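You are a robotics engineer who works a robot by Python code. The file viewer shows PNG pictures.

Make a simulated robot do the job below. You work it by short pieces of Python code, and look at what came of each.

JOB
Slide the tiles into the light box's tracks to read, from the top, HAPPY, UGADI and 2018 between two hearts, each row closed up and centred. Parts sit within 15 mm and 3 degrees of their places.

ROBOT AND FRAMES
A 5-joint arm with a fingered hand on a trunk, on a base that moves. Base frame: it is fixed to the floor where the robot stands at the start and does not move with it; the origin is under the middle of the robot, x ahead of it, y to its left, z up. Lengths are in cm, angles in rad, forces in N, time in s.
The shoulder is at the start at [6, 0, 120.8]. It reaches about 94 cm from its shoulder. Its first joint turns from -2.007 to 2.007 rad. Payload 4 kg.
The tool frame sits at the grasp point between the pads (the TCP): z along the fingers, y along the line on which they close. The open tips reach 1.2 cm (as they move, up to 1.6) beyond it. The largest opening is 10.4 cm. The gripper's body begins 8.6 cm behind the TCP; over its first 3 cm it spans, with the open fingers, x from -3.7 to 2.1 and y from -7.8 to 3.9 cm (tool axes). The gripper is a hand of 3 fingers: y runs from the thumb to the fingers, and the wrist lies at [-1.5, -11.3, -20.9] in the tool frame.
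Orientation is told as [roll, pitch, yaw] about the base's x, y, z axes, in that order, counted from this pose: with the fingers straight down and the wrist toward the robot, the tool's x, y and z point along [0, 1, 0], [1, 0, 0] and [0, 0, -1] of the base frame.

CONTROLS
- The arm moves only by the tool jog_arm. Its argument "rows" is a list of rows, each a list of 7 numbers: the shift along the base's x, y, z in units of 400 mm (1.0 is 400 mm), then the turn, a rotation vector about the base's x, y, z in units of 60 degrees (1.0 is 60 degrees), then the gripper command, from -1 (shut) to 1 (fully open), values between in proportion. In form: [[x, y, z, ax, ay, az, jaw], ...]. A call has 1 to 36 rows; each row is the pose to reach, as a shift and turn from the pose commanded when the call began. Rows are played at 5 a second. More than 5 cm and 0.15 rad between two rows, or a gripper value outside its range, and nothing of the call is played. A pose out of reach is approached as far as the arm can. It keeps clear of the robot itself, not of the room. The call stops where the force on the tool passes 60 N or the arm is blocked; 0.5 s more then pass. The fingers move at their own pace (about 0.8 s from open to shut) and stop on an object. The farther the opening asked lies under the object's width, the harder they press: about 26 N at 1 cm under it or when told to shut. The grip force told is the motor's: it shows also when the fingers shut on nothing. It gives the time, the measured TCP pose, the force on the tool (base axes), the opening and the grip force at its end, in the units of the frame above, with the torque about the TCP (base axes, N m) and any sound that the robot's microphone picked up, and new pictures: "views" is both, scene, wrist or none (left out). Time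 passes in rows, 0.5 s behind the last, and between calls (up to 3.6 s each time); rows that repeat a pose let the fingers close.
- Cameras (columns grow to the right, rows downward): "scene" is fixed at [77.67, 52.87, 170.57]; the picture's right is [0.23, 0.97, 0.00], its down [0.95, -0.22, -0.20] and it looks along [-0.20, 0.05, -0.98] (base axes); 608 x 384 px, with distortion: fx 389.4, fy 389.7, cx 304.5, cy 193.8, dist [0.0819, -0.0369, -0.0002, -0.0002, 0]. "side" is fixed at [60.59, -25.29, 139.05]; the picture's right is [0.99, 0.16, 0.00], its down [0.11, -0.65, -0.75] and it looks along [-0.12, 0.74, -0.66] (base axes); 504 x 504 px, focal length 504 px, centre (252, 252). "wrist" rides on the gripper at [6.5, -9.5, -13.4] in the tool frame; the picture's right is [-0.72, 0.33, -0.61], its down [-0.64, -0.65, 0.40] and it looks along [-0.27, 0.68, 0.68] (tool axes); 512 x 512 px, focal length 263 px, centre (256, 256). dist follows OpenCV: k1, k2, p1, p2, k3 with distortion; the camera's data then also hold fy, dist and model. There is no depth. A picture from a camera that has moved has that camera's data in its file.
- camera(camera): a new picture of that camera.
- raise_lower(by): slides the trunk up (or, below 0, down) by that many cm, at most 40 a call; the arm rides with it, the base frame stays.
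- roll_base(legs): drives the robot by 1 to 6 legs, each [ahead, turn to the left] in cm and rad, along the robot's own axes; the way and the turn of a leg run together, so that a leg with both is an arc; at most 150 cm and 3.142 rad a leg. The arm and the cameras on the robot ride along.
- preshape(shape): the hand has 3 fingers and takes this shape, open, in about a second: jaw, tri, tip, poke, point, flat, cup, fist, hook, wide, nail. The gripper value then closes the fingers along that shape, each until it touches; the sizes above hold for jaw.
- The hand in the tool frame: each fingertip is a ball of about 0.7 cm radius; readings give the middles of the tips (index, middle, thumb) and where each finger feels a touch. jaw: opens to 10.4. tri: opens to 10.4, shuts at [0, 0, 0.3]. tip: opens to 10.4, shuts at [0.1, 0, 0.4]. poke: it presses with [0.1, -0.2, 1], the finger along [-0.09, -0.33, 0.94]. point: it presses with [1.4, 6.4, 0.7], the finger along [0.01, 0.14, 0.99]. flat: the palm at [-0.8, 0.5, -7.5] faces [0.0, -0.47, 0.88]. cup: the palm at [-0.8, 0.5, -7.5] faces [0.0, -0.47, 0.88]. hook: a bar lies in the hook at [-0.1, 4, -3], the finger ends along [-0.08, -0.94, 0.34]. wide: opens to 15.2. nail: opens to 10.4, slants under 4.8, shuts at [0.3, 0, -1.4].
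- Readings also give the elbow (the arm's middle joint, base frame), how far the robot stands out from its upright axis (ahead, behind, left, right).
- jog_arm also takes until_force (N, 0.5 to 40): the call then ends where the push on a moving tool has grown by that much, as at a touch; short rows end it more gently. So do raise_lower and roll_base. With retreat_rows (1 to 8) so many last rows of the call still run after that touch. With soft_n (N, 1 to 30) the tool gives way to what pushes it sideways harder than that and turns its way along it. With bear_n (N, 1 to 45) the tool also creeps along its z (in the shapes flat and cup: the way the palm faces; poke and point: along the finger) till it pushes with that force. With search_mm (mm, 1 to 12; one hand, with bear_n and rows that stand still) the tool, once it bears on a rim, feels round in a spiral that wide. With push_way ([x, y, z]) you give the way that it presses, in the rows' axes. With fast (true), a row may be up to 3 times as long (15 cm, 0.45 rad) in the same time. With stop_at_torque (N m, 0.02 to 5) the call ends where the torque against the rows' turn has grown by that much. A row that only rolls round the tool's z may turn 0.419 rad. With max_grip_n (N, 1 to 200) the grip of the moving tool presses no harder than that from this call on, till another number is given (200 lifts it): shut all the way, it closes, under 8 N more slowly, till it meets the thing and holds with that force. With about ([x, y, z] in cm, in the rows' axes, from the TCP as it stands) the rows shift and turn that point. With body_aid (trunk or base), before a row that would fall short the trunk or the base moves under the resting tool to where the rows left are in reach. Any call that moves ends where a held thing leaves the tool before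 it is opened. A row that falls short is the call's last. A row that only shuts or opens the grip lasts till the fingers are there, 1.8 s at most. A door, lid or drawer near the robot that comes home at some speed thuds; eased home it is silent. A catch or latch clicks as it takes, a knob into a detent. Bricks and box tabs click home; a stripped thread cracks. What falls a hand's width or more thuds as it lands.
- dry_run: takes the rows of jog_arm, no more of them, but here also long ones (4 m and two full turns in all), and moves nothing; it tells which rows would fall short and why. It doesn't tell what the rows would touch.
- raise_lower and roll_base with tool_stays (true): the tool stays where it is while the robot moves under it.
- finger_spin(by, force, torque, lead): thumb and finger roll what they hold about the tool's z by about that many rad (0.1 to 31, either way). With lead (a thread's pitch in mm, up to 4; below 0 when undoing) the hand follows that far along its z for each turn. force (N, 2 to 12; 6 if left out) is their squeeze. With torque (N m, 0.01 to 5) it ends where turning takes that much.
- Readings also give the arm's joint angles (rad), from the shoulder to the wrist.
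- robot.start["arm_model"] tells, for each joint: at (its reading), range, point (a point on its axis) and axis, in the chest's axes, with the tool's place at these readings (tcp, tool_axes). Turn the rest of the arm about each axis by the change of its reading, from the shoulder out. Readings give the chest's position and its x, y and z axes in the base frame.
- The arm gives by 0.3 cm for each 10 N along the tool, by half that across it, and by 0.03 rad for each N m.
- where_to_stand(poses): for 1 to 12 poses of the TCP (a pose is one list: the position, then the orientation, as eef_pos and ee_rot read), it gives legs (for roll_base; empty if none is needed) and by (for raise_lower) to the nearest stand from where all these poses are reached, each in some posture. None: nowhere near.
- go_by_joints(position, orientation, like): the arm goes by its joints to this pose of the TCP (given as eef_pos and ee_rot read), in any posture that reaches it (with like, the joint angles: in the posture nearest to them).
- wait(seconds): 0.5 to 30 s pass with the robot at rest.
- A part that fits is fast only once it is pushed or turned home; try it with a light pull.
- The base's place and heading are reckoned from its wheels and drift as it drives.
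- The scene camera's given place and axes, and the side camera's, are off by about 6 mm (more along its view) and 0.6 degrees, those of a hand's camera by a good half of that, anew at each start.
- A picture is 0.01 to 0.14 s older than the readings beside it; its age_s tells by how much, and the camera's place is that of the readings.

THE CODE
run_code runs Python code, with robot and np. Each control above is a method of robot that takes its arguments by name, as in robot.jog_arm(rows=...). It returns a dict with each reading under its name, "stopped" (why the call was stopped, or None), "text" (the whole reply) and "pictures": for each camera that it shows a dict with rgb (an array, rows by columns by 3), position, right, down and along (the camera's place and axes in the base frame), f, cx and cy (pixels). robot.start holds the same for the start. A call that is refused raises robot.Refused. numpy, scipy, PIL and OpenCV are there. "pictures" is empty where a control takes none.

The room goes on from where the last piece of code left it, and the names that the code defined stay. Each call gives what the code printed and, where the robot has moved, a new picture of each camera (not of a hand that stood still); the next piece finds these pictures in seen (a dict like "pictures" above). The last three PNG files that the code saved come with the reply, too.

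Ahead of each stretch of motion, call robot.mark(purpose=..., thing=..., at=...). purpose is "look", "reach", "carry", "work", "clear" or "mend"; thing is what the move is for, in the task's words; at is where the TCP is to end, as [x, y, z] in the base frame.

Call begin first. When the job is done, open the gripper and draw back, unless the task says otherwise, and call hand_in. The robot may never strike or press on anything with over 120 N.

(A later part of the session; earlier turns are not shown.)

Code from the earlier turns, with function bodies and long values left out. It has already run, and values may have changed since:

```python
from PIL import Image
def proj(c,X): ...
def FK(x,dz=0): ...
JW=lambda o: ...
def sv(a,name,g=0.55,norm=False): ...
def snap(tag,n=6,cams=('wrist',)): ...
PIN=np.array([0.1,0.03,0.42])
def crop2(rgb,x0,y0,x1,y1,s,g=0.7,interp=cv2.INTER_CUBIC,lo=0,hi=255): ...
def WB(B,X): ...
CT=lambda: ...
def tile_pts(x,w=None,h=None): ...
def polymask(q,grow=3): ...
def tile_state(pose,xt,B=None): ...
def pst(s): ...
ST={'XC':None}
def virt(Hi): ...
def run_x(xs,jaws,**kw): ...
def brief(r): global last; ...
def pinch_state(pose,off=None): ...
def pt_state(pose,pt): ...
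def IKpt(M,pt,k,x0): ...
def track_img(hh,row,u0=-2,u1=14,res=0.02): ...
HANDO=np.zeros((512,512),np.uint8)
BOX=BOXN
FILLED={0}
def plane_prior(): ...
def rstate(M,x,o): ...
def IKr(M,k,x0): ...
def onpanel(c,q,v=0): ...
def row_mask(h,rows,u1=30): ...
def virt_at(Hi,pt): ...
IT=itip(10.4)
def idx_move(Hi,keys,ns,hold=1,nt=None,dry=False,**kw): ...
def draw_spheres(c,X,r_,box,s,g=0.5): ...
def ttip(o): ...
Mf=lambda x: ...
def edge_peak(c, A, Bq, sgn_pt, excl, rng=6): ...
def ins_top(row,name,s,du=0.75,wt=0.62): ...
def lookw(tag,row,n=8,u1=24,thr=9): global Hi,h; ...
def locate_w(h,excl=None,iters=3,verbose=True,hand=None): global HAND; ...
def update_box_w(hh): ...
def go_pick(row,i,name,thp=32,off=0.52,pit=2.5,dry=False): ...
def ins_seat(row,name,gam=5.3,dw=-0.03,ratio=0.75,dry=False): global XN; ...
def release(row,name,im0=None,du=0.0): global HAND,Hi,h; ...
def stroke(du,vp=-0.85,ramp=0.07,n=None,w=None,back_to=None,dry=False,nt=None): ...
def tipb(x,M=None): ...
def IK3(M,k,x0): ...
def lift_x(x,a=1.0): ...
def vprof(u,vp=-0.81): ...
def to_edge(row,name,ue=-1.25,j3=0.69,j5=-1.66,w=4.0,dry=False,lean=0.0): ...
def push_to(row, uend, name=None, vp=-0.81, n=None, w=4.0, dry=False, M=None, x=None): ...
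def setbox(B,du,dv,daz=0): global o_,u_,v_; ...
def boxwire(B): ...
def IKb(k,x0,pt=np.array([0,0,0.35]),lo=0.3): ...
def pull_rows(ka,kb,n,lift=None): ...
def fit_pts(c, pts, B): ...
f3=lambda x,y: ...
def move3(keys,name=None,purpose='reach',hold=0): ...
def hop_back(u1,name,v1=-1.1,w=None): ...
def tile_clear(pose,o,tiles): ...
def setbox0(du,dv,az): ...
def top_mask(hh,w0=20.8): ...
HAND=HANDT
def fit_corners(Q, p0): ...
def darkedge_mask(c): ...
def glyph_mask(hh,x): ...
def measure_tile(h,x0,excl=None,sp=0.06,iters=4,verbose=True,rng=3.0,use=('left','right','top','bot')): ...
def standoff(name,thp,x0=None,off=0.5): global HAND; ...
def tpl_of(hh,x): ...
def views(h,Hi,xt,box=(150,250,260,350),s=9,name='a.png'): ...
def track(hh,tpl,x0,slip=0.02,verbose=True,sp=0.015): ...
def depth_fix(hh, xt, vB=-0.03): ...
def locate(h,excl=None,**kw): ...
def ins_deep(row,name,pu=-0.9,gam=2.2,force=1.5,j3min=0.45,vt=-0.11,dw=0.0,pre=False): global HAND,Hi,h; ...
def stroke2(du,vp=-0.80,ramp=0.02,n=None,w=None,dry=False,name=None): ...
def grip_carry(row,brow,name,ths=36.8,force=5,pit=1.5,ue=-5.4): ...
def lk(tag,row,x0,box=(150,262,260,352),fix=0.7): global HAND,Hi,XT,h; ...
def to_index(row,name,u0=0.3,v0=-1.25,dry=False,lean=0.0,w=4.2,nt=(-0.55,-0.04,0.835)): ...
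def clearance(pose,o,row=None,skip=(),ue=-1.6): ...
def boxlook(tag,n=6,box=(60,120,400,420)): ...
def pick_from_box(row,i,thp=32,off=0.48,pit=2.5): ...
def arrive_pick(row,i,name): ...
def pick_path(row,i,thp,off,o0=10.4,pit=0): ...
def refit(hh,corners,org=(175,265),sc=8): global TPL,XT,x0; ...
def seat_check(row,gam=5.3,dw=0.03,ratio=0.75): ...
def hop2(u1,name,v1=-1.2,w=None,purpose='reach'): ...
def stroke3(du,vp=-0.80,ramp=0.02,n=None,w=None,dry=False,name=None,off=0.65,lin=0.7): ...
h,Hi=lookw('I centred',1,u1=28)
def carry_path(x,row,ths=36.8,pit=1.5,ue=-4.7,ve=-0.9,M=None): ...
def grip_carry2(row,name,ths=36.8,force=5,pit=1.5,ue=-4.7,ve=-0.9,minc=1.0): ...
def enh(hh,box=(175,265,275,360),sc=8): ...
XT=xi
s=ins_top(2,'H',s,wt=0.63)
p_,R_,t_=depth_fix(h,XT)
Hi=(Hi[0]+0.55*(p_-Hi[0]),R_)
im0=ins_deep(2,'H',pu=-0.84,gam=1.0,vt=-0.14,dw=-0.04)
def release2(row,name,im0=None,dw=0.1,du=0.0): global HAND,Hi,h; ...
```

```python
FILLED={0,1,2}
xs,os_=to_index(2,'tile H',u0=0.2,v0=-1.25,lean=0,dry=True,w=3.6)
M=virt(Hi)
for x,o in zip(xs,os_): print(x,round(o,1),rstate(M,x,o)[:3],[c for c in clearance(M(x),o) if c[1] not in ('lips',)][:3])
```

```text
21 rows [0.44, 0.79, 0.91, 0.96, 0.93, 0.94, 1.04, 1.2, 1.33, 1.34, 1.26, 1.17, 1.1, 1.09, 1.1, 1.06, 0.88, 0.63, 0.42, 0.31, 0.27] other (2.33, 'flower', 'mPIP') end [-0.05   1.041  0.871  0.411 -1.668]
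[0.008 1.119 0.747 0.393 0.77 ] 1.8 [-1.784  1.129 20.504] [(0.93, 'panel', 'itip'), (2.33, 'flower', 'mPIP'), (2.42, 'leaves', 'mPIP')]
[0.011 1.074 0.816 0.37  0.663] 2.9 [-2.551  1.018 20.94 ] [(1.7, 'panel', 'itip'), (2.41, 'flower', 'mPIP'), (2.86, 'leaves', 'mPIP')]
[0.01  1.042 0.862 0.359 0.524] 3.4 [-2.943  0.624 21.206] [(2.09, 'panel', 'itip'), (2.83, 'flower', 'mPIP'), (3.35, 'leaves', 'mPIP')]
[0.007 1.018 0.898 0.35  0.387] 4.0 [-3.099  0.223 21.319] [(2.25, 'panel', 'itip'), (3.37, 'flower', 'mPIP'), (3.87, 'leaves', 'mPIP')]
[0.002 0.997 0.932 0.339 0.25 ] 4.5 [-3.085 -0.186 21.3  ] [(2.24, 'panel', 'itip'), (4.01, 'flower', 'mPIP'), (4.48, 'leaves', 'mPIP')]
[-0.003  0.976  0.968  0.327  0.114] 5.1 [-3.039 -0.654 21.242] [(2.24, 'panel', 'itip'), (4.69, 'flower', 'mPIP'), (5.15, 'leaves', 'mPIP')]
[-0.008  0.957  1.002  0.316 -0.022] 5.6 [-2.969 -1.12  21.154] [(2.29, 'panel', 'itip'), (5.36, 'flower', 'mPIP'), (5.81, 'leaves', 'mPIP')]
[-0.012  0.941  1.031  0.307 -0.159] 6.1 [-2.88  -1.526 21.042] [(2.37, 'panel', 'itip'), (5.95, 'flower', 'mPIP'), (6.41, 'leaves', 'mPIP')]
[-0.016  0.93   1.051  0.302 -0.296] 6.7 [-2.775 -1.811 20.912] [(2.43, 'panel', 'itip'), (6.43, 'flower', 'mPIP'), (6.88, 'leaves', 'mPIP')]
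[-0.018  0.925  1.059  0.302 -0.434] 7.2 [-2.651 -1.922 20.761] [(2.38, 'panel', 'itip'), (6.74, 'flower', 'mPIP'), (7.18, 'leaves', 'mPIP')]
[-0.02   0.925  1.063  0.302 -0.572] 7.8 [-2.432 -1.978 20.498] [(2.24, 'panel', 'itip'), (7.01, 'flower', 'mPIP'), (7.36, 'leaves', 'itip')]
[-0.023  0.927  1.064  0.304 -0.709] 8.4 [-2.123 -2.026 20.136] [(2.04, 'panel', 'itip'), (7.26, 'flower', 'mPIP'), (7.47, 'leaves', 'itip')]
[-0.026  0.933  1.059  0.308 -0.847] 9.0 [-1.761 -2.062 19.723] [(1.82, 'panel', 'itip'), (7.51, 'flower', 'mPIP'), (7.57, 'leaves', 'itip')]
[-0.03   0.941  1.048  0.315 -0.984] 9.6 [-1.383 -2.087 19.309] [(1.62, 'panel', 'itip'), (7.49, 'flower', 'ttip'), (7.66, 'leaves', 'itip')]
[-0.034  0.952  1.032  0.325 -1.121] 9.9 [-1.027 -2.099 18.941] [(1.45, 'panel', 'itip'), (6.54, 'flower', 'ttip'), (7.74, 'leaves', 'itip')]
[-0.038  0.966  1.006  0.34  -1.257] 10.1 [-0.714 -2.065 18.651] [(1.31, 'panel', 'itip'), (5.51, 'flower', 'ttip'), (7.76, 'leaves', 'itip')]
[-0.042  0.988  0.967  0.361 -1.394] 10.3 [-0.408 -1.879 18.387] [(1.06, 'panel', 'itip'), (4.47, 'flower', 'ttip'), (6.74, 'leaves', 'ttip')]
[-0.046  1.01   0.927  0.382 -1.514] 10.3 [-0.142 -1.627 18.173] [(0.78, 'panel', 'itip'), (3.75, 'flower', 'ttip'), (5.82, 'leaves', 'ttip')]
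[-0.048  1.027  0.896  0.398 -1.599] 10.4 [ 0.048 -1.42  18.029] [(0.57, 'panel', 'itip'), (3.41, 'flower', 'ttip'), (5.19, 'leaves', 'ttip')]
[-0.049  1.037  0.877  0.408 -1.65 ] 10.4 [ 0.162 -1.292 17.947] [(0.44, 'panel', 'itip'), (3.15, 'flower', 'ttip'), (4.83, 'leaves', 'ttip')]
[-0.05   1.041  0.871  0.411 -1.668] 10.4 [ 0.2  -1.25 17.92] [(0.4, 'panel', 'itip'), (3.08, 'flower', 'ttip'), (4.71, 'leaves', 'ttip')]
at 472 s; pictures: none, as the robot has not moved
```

```python
to_index(2,'tile H',u0=0.2,v0=-1.25,lean=0,w=3.6); h,Hi=lookw('H index',2); Hi=update_box_w(h); print(tipb(ST['XC'],virt_at(Hi,IT)), last['fingertips'])
sv(np.vstack([track_img(h,r_,-2,28) for r_ in (2,1,0)]),'b.png')
```

```text
21 rows [0.44, 0.79, 0.91, 0.96, 0.93, 0.94, 1.04, 1.2, 1.33, 1.34, 1.26, 1.17, 1.1, 1.09, 1.1, 1.06, 0.88, 0.63, 0.42, 0.31, 0.27] other (2.33, 'flower', 'mPIP') end [-0.05   1.041  0.871  0.411 -1.668]
t 476.4 stop None F [-0.5, -0.4, 0.9] T [-0.02, -0.01, 0.02] open 9.85 0.0 tips [[0.02, 5.41, 0.4], [-0.92, -0.37, -4.74], [-0.02, -6.05, 0.12]] {}
locate_w: tip [ 0.189 -1.397 18.053] (edges only -1.38 ) img-fused [ 0.127 -0.015  0.006] dz -0.10 rot [ 0.272 -0.198 -0.338] rms 5.8 n 17
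edges [(2.09, 24.5), (6.17, 14.1)] F [-0.114 -0.63   0.9  ] touch None
box now: shift [-0.076  1.484] az 28.2
[ 0.189 -1.397 18.053] [[0.02, 5.41, 0.4], [-0.92, -0.37, -4.74], [-0.02, -6.05, 0.12]]
at 476 s; pictures: scene, wrist, side, b.png
```

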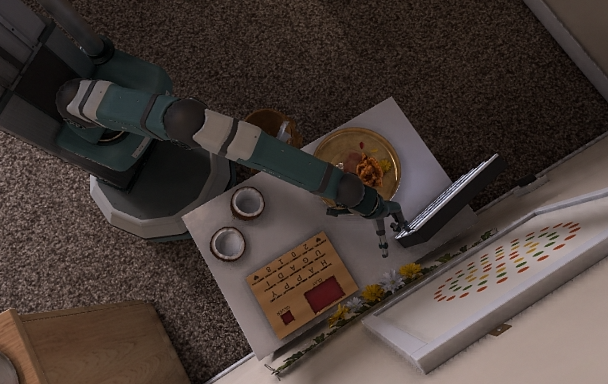

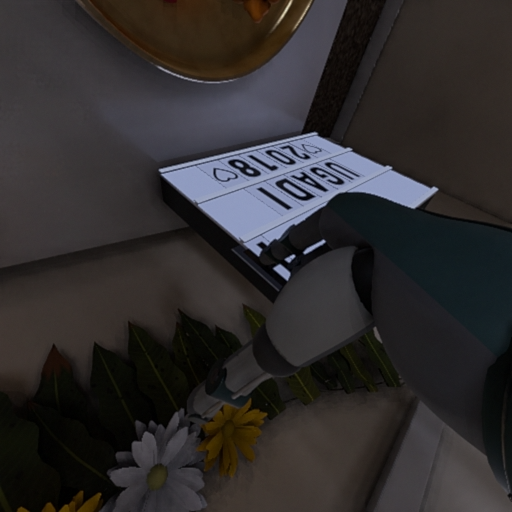

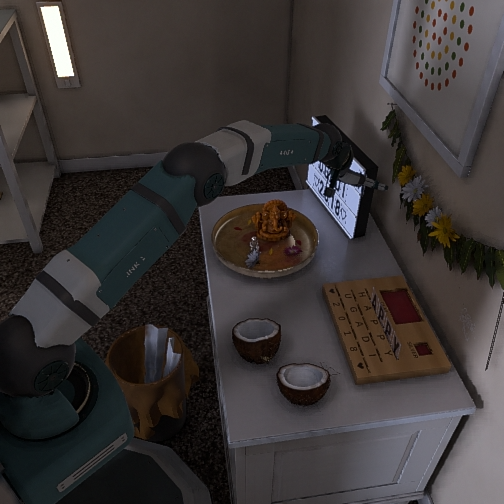

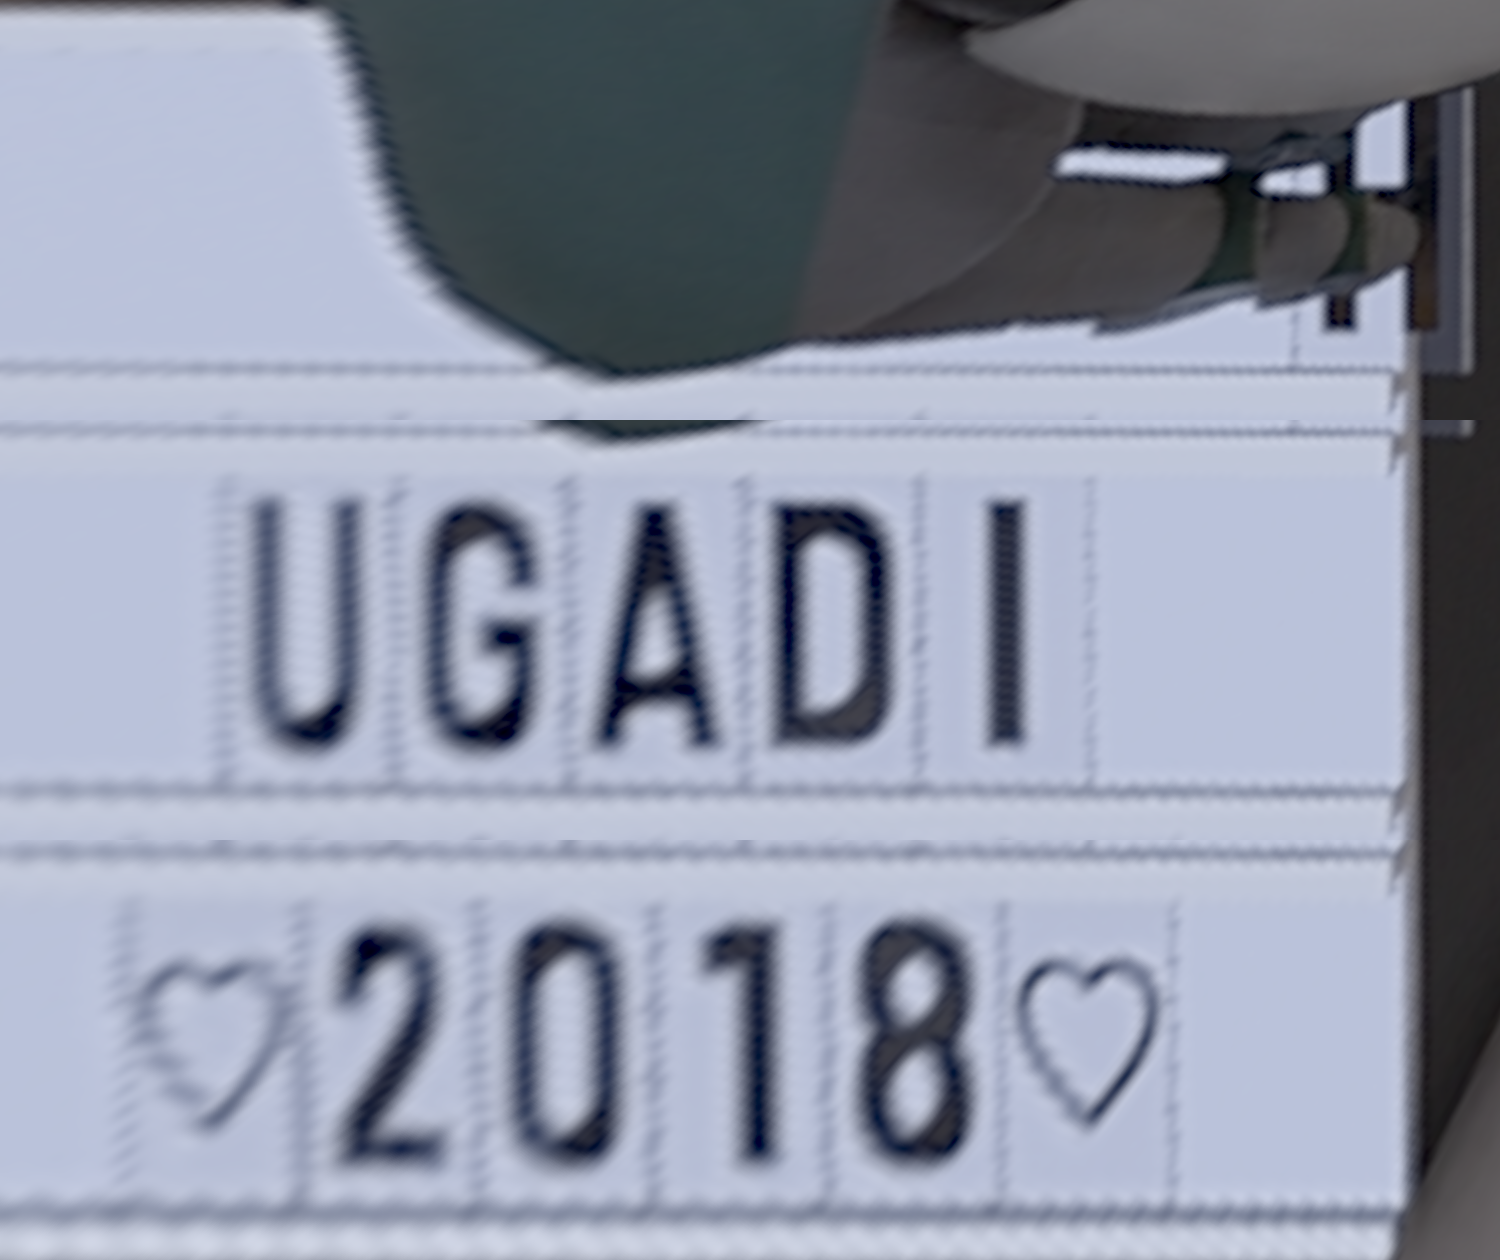

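```python
r=robot.wait(seconds=0.5); brief(r); print(r['fingertips'],r['opening'])
hh=snap('H index 2',4)
prev=[k for k in (KEEP if 'KEEP' in globals() else [])]
Image.fromarray(np.hstack([crop2(h['w']['rgb'],230,200,350,300,6,0.5),crop2(hh['w']['rgb'],230,200,350,300,6,0.5)])).save('a.png')
```

```text
t 476.9 stop None F [-0.1, -0.3, 0.8] T [0.0, -0.05, -0.04] open 9.85 0.0 tips [[0.02, 5.41, 0.4], [-0.92, -0.37, -4.74], [-0.02, -6.05, 0.12]] {'mean force': [0.1, -0.4, -0.21]}
[[0.02, 5.41, 0.4], [-0.92, -0.37, -4.74], [-0.02, -6.05, 0.12]] 9.85
at 477 s; pictures: scene, wrist, side, a.png
```

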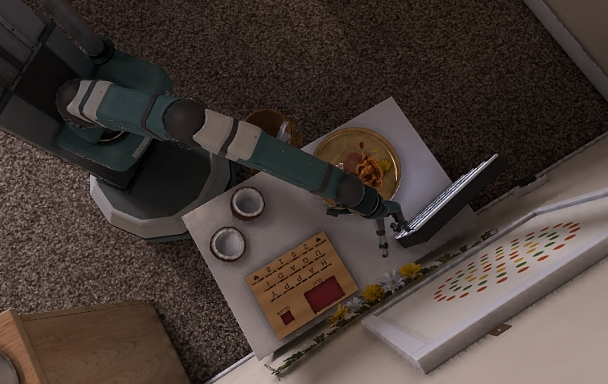

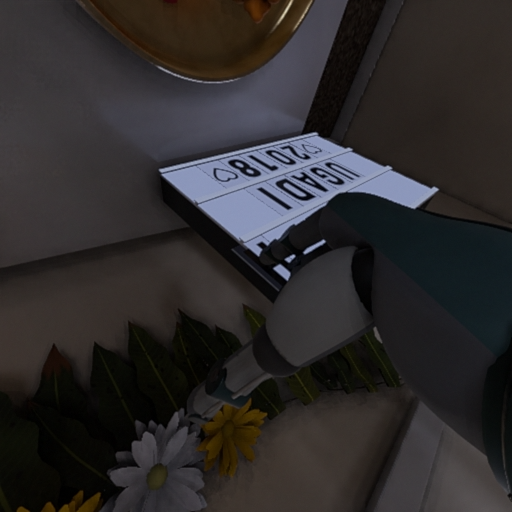

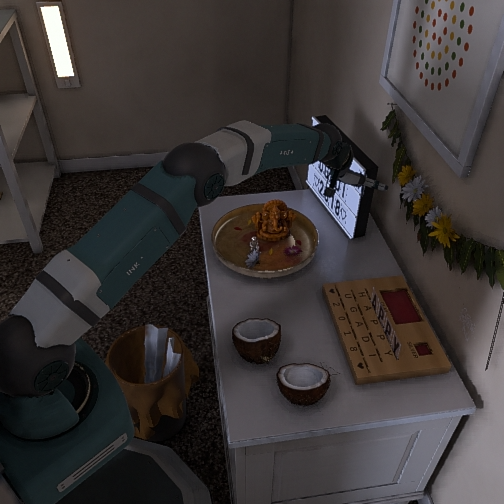

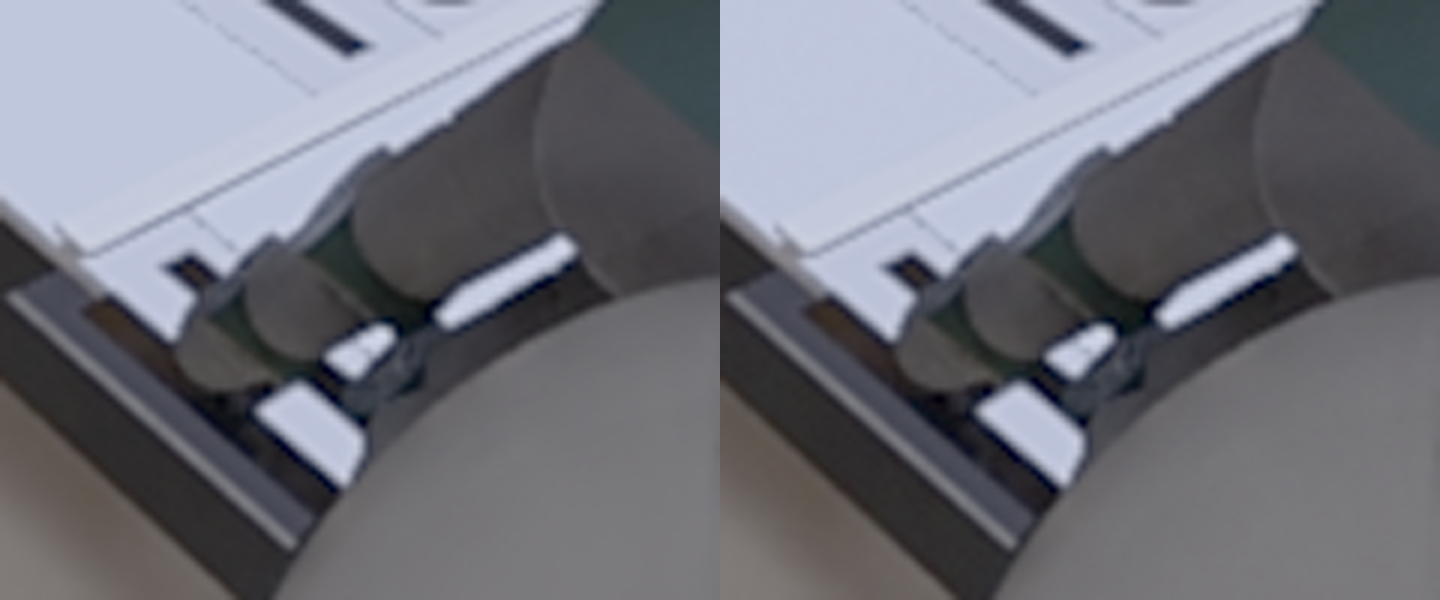

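```python
def stroke3(du,vp=-0.80,ramp=0.02,n=None,w=None,dry=False,name=None,off=0.65,lin=0.7):
    M=virt_at(Hi,IT); x=ST['XC']; k0=tipb(x,M); w=k0[2] if w is None else w
    p,R=M(x); real=WB(BOX,p+R@np.array(last['fingertips'][0])); sh=max(0.05,0.22-real[0]); print('real tip',real,'shift',round(sh,2))
    cosf=lambda n:(1-np.cos(np.arange(1,n+1)/n*np.pi))/2
    K=[]; u0=k0[0]
    if vp-k0[1]>0.03:
        m=1 if vp-k0[1]<0.12 else 2 if vp-k0[1]<0.4 else 3; f=np.sin(np.arange(1,m+1)/m*np.pi/2); g=f
        if sh>0.15: f=np.array([0.2,0.6,0.9,1.0]); g=np.array([0.55,0.9,0.97,1.0])
        K+=[(k0[0]+sh*b,k0[1]+(vp-k0[1])*a,k0[2]+(w-k0[2])*a) for a,b in zip(f,g)]; u0+=sh
    n=n or max(3,int(round(2.5+abs(du)*1.0)))
    K+=[(u0+du*a,vp+ramp*(lin*a+(1-lin)*a**3),w) for a in cosf(n)]; k=np.array(K[-1])
    K+=[k+[0.0,-off*f,-0.2*off*f] for f in (0.4,1.0)]; xs=[]
    for k in K: x=IK3(M,np.array(k),x); xs.append(x)
    cl=sorted([clearance(M(x_),10.4,skip=[('panel','itip'),('lips','itip')])[0] for x_ in xs]); print(len(xs),'rows, end',x,cl[0]); assert cl[0][0]>0.4
    if dry: return xs
    if name: robot.mark(purpose='work',thing=name,at=[float(v) for v in FK(xs[-3])[0]])
    return run_x(xs,1.0)
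stroke3(4.1,vp=-0.87,ramp=0.11,n=7,name='tile H',lin=0.5); h,Hi=lookw('H pushed',2); Hi=update_box_w(h)
```

```text
real tip [-0.236 -1.251 18.181] shift 0.46
13 rows, end [-0.096  1.078  0.871  0.259 -1.668] (0.8, 'lips', 'mPIP')
t 479.9 stop None F [-0.4, 0.5, 0.2] T [0.01, 0.0, 0.01] open 10.39 0.0 tips [[0.03, 5.8, 0.2], [-0.92, -0.37, -4.74], [-0.02, -6.05, 0.12]] {}
locate_w: tip [ 4.698 -1.517 17.943] (edges only -1.53 ) img-fused [ 0.025 -0.048 -0.077] dz -0.17 rot [ 0.189 -0.274 -0.671] rms 5.4 n 18
edges [(1.93, 16.4), (5.33, 17.7)] F [ 0.63  -0.116  0.2  ] touch None
box now: shift [-0.011  1.573] az 28.32
at 480 s; pictures: scene, wrist, side, b.png
```

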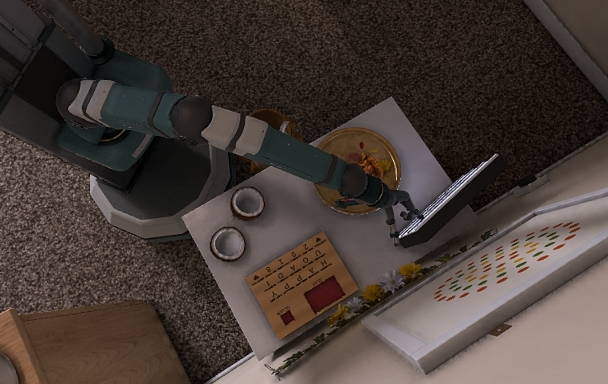

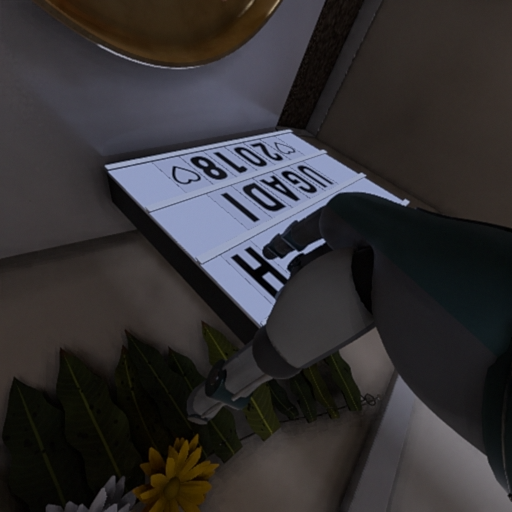

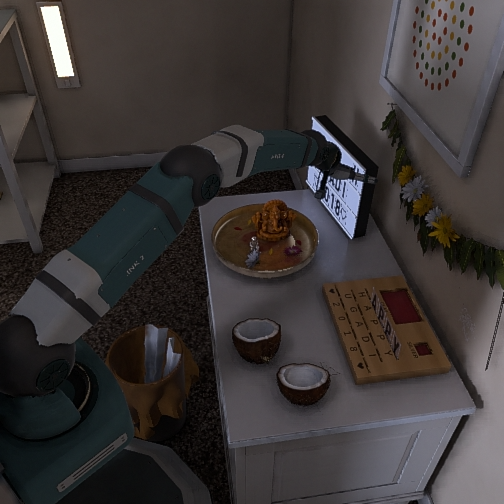

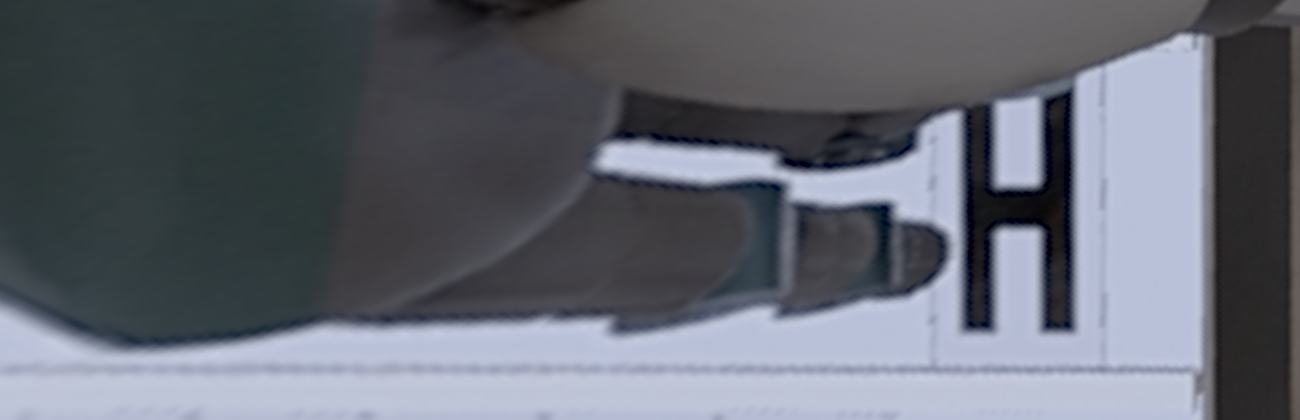

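```python
stroke3(1.0,vp=-0.80,ramp=0.04,n=3,name='tile H'); h,Hi=lookw('H pushed 2',2); Hi=update_box_w(h)
```

```text
real tip [ 4.656 -1.559 17.973] shift 0.05
8 rows, end [-0.105  1.091  0.871  0.21  -1.668] (1.07, 'lips', 'mPIP')
t 482.0 stop None F [-0.7, 0.0, -0.2] T [-0.01, -0.02, -0.01] open 10.39 0.1 tips [[0.03, 5.8, 0.2], [-0.92, -0.37, -4.74], [-0.02, -6.05, 0.12]] {}
locate_w: tip [ 5.763 -1.331 17.769] (edges only -1.32 ) img-fused [ 0.195  0.047 -0.026] dz -0.13 rot [ 0.217 -0.314 -0.555] rms 5.5 n 17
edges [(2.95, 18.9), (6.33, 24.1)] F [ 0.332 -0.616 -0.2  ] touch None
box now: shift [-0.122  1.567] az 28.33
at 482 s; pictures: scene, wrist, side, b.png
```

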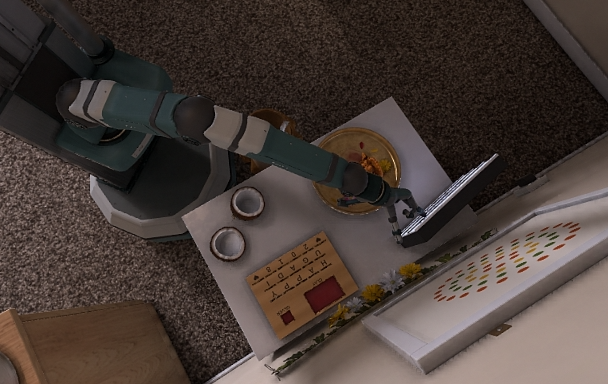

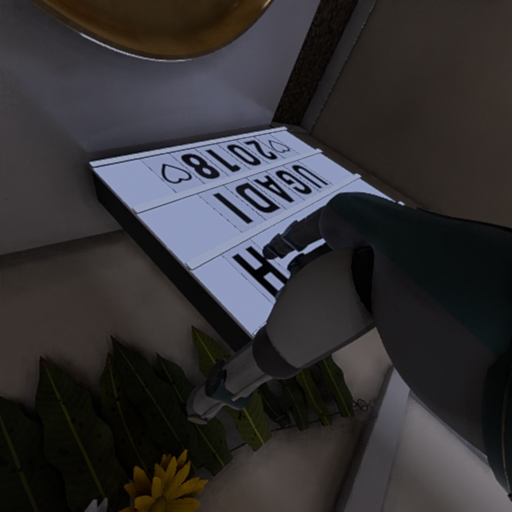

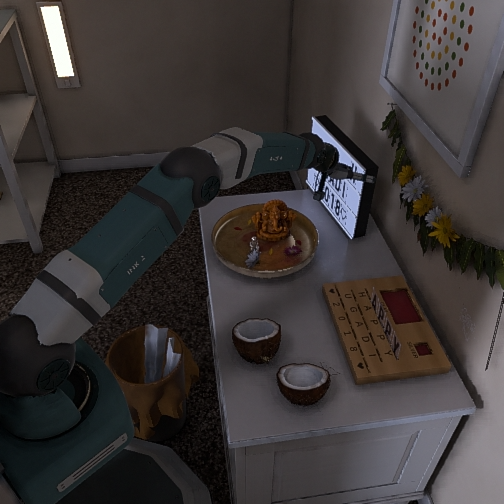

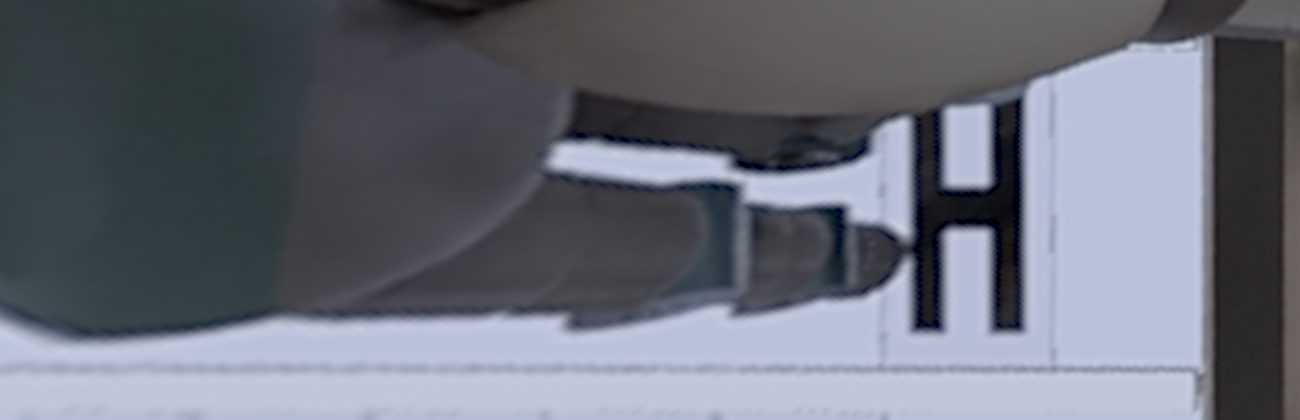

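```python
xs,os_=go_pick(2,1,'tile A',thp=32,off=0.5,pit=2.5,dry=True)
for x,o in zip(xs,os_): print(x,round(o,1),rstate(FK,x,o)[:3],clearance(FK(x),o)[:2])
```

```text
26 rows; least clearance [(1.76, 'panel', 'itip'), (2.3, 'panel', 'itip'), (2.53, 'panel', 'itip')] first [-0.323 -0.51   0.072]
[-0.105  1.066  0.915  0.198 -1.634] 10.4 [ 5.471 -1.93  18.034] [(1.08, 'panel', 'itip'), (2.07, 'lips', 'mPIP')]
[-0.099  1.023  0.99   0.173 -1.534] 10.1 [ 4.609 -2.609 18.136] [(1.76, 'panel', 'itip'), (2.67, 'lips', 'mPIP')]
[-0.093  0.994  1.046  0.152 -1.398] 9.1 [ 3.537 -3.154 18.222] [(2.3, 'panel', 'itip'), (3.1, 'lips', 'mPIP')]
[-0.087  0.979  1.076  0.142 -1.263] 8.1 [ 2.424 -3.397 18.261] [(2.55, 'panel', 'itip'), (3.19, 'lips', 'mPIP')]
[-0.076  0.97   1.095  0.138 -1.131] 7.2 [ 1.219 -3.396 18.198] [(2.55, 'panel', 'itip'), (2.99, 'lips', 'mPIP')]
[-0.065  0.964  1.11   0.133 -0.999] 6.4 [-0.015 -3.384 17.994] [(2.53, 'panel', 'itip'), (2.76, 'lips', 'mPIP')]
[-0.052  0.961  1.123  0.129 -0.868] 5.5 [-1.281 -3.366 17.681] [(2.72, 'panel', 'itip'), (2.74, 'lips', 'mPIP')]
[-0.038  0.96   1.134  0.124 -0.738] 4.6 [-2.586 -3.345 17.286] [(3.1, 'lips', 'mPIP'), (3.18, 'panel', 'mPIP')]
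[-0.023  0.958  1.147  0.117 -0.609] 3.8 [-3.94  -3.324 16.836] [(3.86, 'panel', 'mPIP'), (3.9, 'lips', 'mPIP')]
[-0.005  0.955  1.163  0.109 -0.482] 3.1 [-5.355 -3.306 16.361] [(4.61, 'lips', 'iPIP'), (4.71, 'panel', 'iPIP')]
[ 0.015  0.949  1.186  0.098 -0.356] 2.7 [-6.855 -3.294 15.891] [(5.62, 'lips', 'iPIP'), (5.65, 'panel', 'iPIP')]
[ 0.037  0.938  1.218  0.083 -0.232] 2.4 [-8.453 -3.304 15.467] [(4.98, 'flower', 'mPIP'), (5.85, 'leaves', 'mPIP')]
[ 0.059  0.924  1.256  0.067 -0.109] 2.3 [-10.071  -3.431  15.088] [(4.57, 'flower', 'mPIP'), (5.49, 'leaves', 'mPIP')]
[0.081 0.907 1.299 0.049 0.015] 2.1 [-11.706  -3.673  14.733] [(4.71, 'flower', 'mPIP'), (5.29, 'leaves', 'mPIP')]
[0.104 0.889 1.346 0.029 0.138] 2.0 [-13.38   -4.012  14.381] [(4.79, 'flower', 'iprox'), (5.23, 'leaves', 'mPIP')]
[0.127 0.87  1.396 0.007 0.261] 1.9 [-15.124  -4.436  14.014] [(5.18, 'flower', 'iprox'), (5.29, 'btiles', 'ttip')]
[ 0.152  0.85   1.45  -0.018  0.382] 1.8 [-16.978  -4.939  13.606] [(4.55, 'btiles', 'ttip'), (5.5, 'leaves', 'mPIP')]
[ 0.179  0.831  1.507 -0.048  0.501] 1.7 [-19.01   -5.522  13.119] [(4.1, 'btiles', 'ttip'), (5.81, 'leaves', 'mPIP')]
[ 0.211  0.813  1.57  -0.085  0.617] 1.6 [-21.366  -6.194  12.473] [(3.59, 'btiles', 'ttip'), (6.23, 'leaves', 'mPIP')]
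[ 0.245  0.801  1.631 -0.129  0.707] 1.6 [-23.914  -6.859  11.632] [(2.85, 'btiles', 'ttip'), (6.65, 'leaves', 'mPIP')]
[ 0.274  0.797  1.681 -0.186  0.752] 1.6 [-26.049  -7.355  10.849] [(2.09, 'btiles', 'ttip'), (6.94, 'leaves', 'iPIP')]
[ 0.296  0.805  1.718 -0.248  0.777] 1.6 [-27.62   -7.721   9.879] [(1.11, 'btiles', 'ttip'), (6.21, 'board', 'ttip')]
[ 0.299  0.834  1.715 -0.276  0.778] 1.6 [-27.859  -7.771   8.493] [(-0.28, 'btiles', 'ttip'), (4.82, 'board', 'ttip')]
[ 0.3    0.857  1.709 -0.293  0.778] 1.6 [-27.9    -7.779   7.47 ] [(-0.78, 'btiles', 'ttip'), (3.8, 'board', 'ttip')]
[ 0.3    0.871  1.705 -0.303  0.778] 1.6 [-27.916  -7.782   6.854] [(-0.78, 'btiles', 'ttip'), (3.19, 'board', 'ttip')]
[ 0.3    0.876  1.704 -0.306  0.778] 1.6 [-27.918  -7.782   6.649] [(-0.78, 'btiles', 'ttip'), (2.98, 'board', 'ttip')]
at 482 s; pictures: none, as the robot has not moved
```

```python
hp=go_pick(2,1,'tile A',thp=32,off=0.5,pit=2.5)
```

```text
26 rows; least clearance [(1.76, 'panel', 'itip'), (2.3, 'panel', 'itip'), (2.53, 'panel', 'itip')] first [-0.323 -0.51   0.072]
t 487.4 stop None F [-0.4, -1.0, -0.3] T [-0.04, -0.02, -0.01] open 1.73 0.1 tips [[0.1, 1.47, 0.42], [-0.92, -0.37, -4.74], [-0.03, -1.63, 0.23]] {}
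  measured-planned [ 0.188 -0.082 -0.081 -0.322 -0.074  0.088]
  pinch [ 90.314  29.17   57.299  32.08    2.492 -15.028]
at 487 s; pictures: scene, wrist, side, a.png
```

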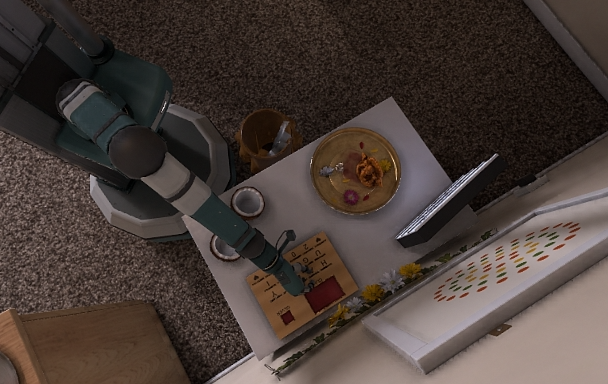

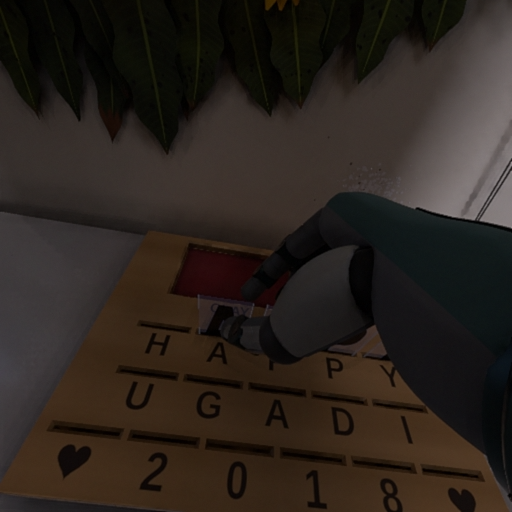

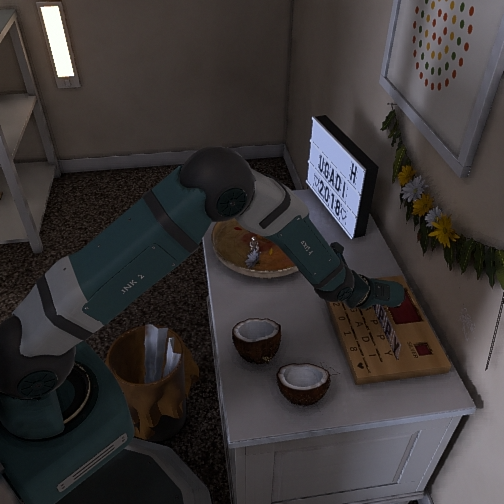

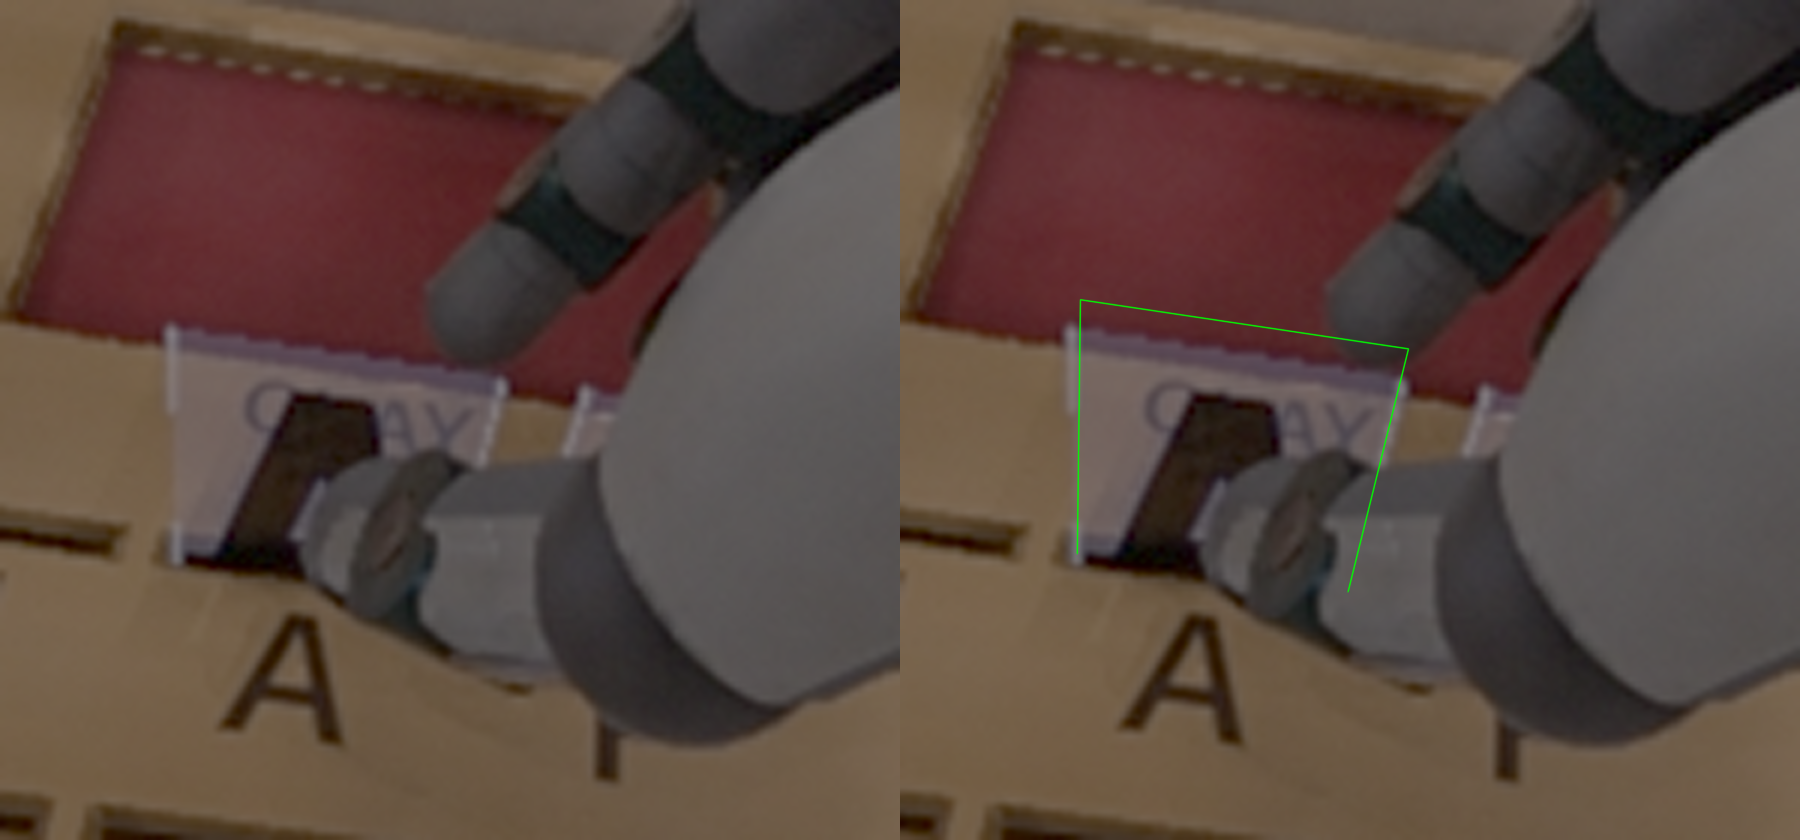

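```python
if grip_carry2(2,'tile A',ue=-5.0,ve=-1.1):
    hs,Hi,XT,TPL=standoff('A',32,off=0.48,x0=np.array([.2,-.06,np.radians(22.6-32),0.48,1.25,plane_prior()])); enh(hs)
```

```text
18 rows; clearance [(1.72, 'flower', 'mPIP'), (1.73, 'flower', 'mPIP')]
t 489.9 stop None F [-0.2, -0.7, 0.5] T [-0.01, 0.02, 0.0] open 0.02 5.1 tips [[0.06, 0.68, 0.47], [-0.97, -0.28, -5.08], [0.02, -0.5, 0.22]] {'mean force': [-0.13, -0.14, 0.29], 'touch': [[-0.06, 0.18, 0.3], None, [0.18, 0.09, 0.37]]}
t 494.0 stop None F [0.4, -0.4, 0.6] T [0.03, 0.01, -0.02] open 0.02 5.2 tips [[0.14, 0.8, 0.46], [-0.87, -0.21, -5.62], [0.02, -0.5, 0.22]] {'touch': [[-0.02, 0.2, 0.42], None, [0.14, 0.1, 0.43]]}
locate: rms 6.4 pinch in box [-4.941 -1.441 21.031] img-fused [ 0.006 -0.088  0.031] rot [ 0.043 -0.049 -0.296]
  measured-planned [ 0.082 -0.095 -0.12  -0.438 -0.257  0.11 ]
box now: shift [-0.127  1.47 ] az 28.62
tile: ypr [  8.858  -6.077 -13.644] grip [0.18  1.382 0.189] prior 0.241 chi2 9.8 sd [0.609 0.205] 0.056 edge sd {'left': 0.64, 'right': 0.3, 'top': 0.19, 'bot': 0.09}
pinch [ -4.937  -1.148  20.852  36.754   1.371 -14.623]
  T [-1.685 -0.828 22.233]  B [-1.637 -1.1   15.599]  BR [-5.05 -1.37 15.59]  TR [-5.09 -1.1  22.22]  P [-4.904 -1.143 20.839]  gamma 0.23  yaw -4.58  pitch -2.37
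at 494 s; pictures: scene, wrist, side, a.png, c.png
```

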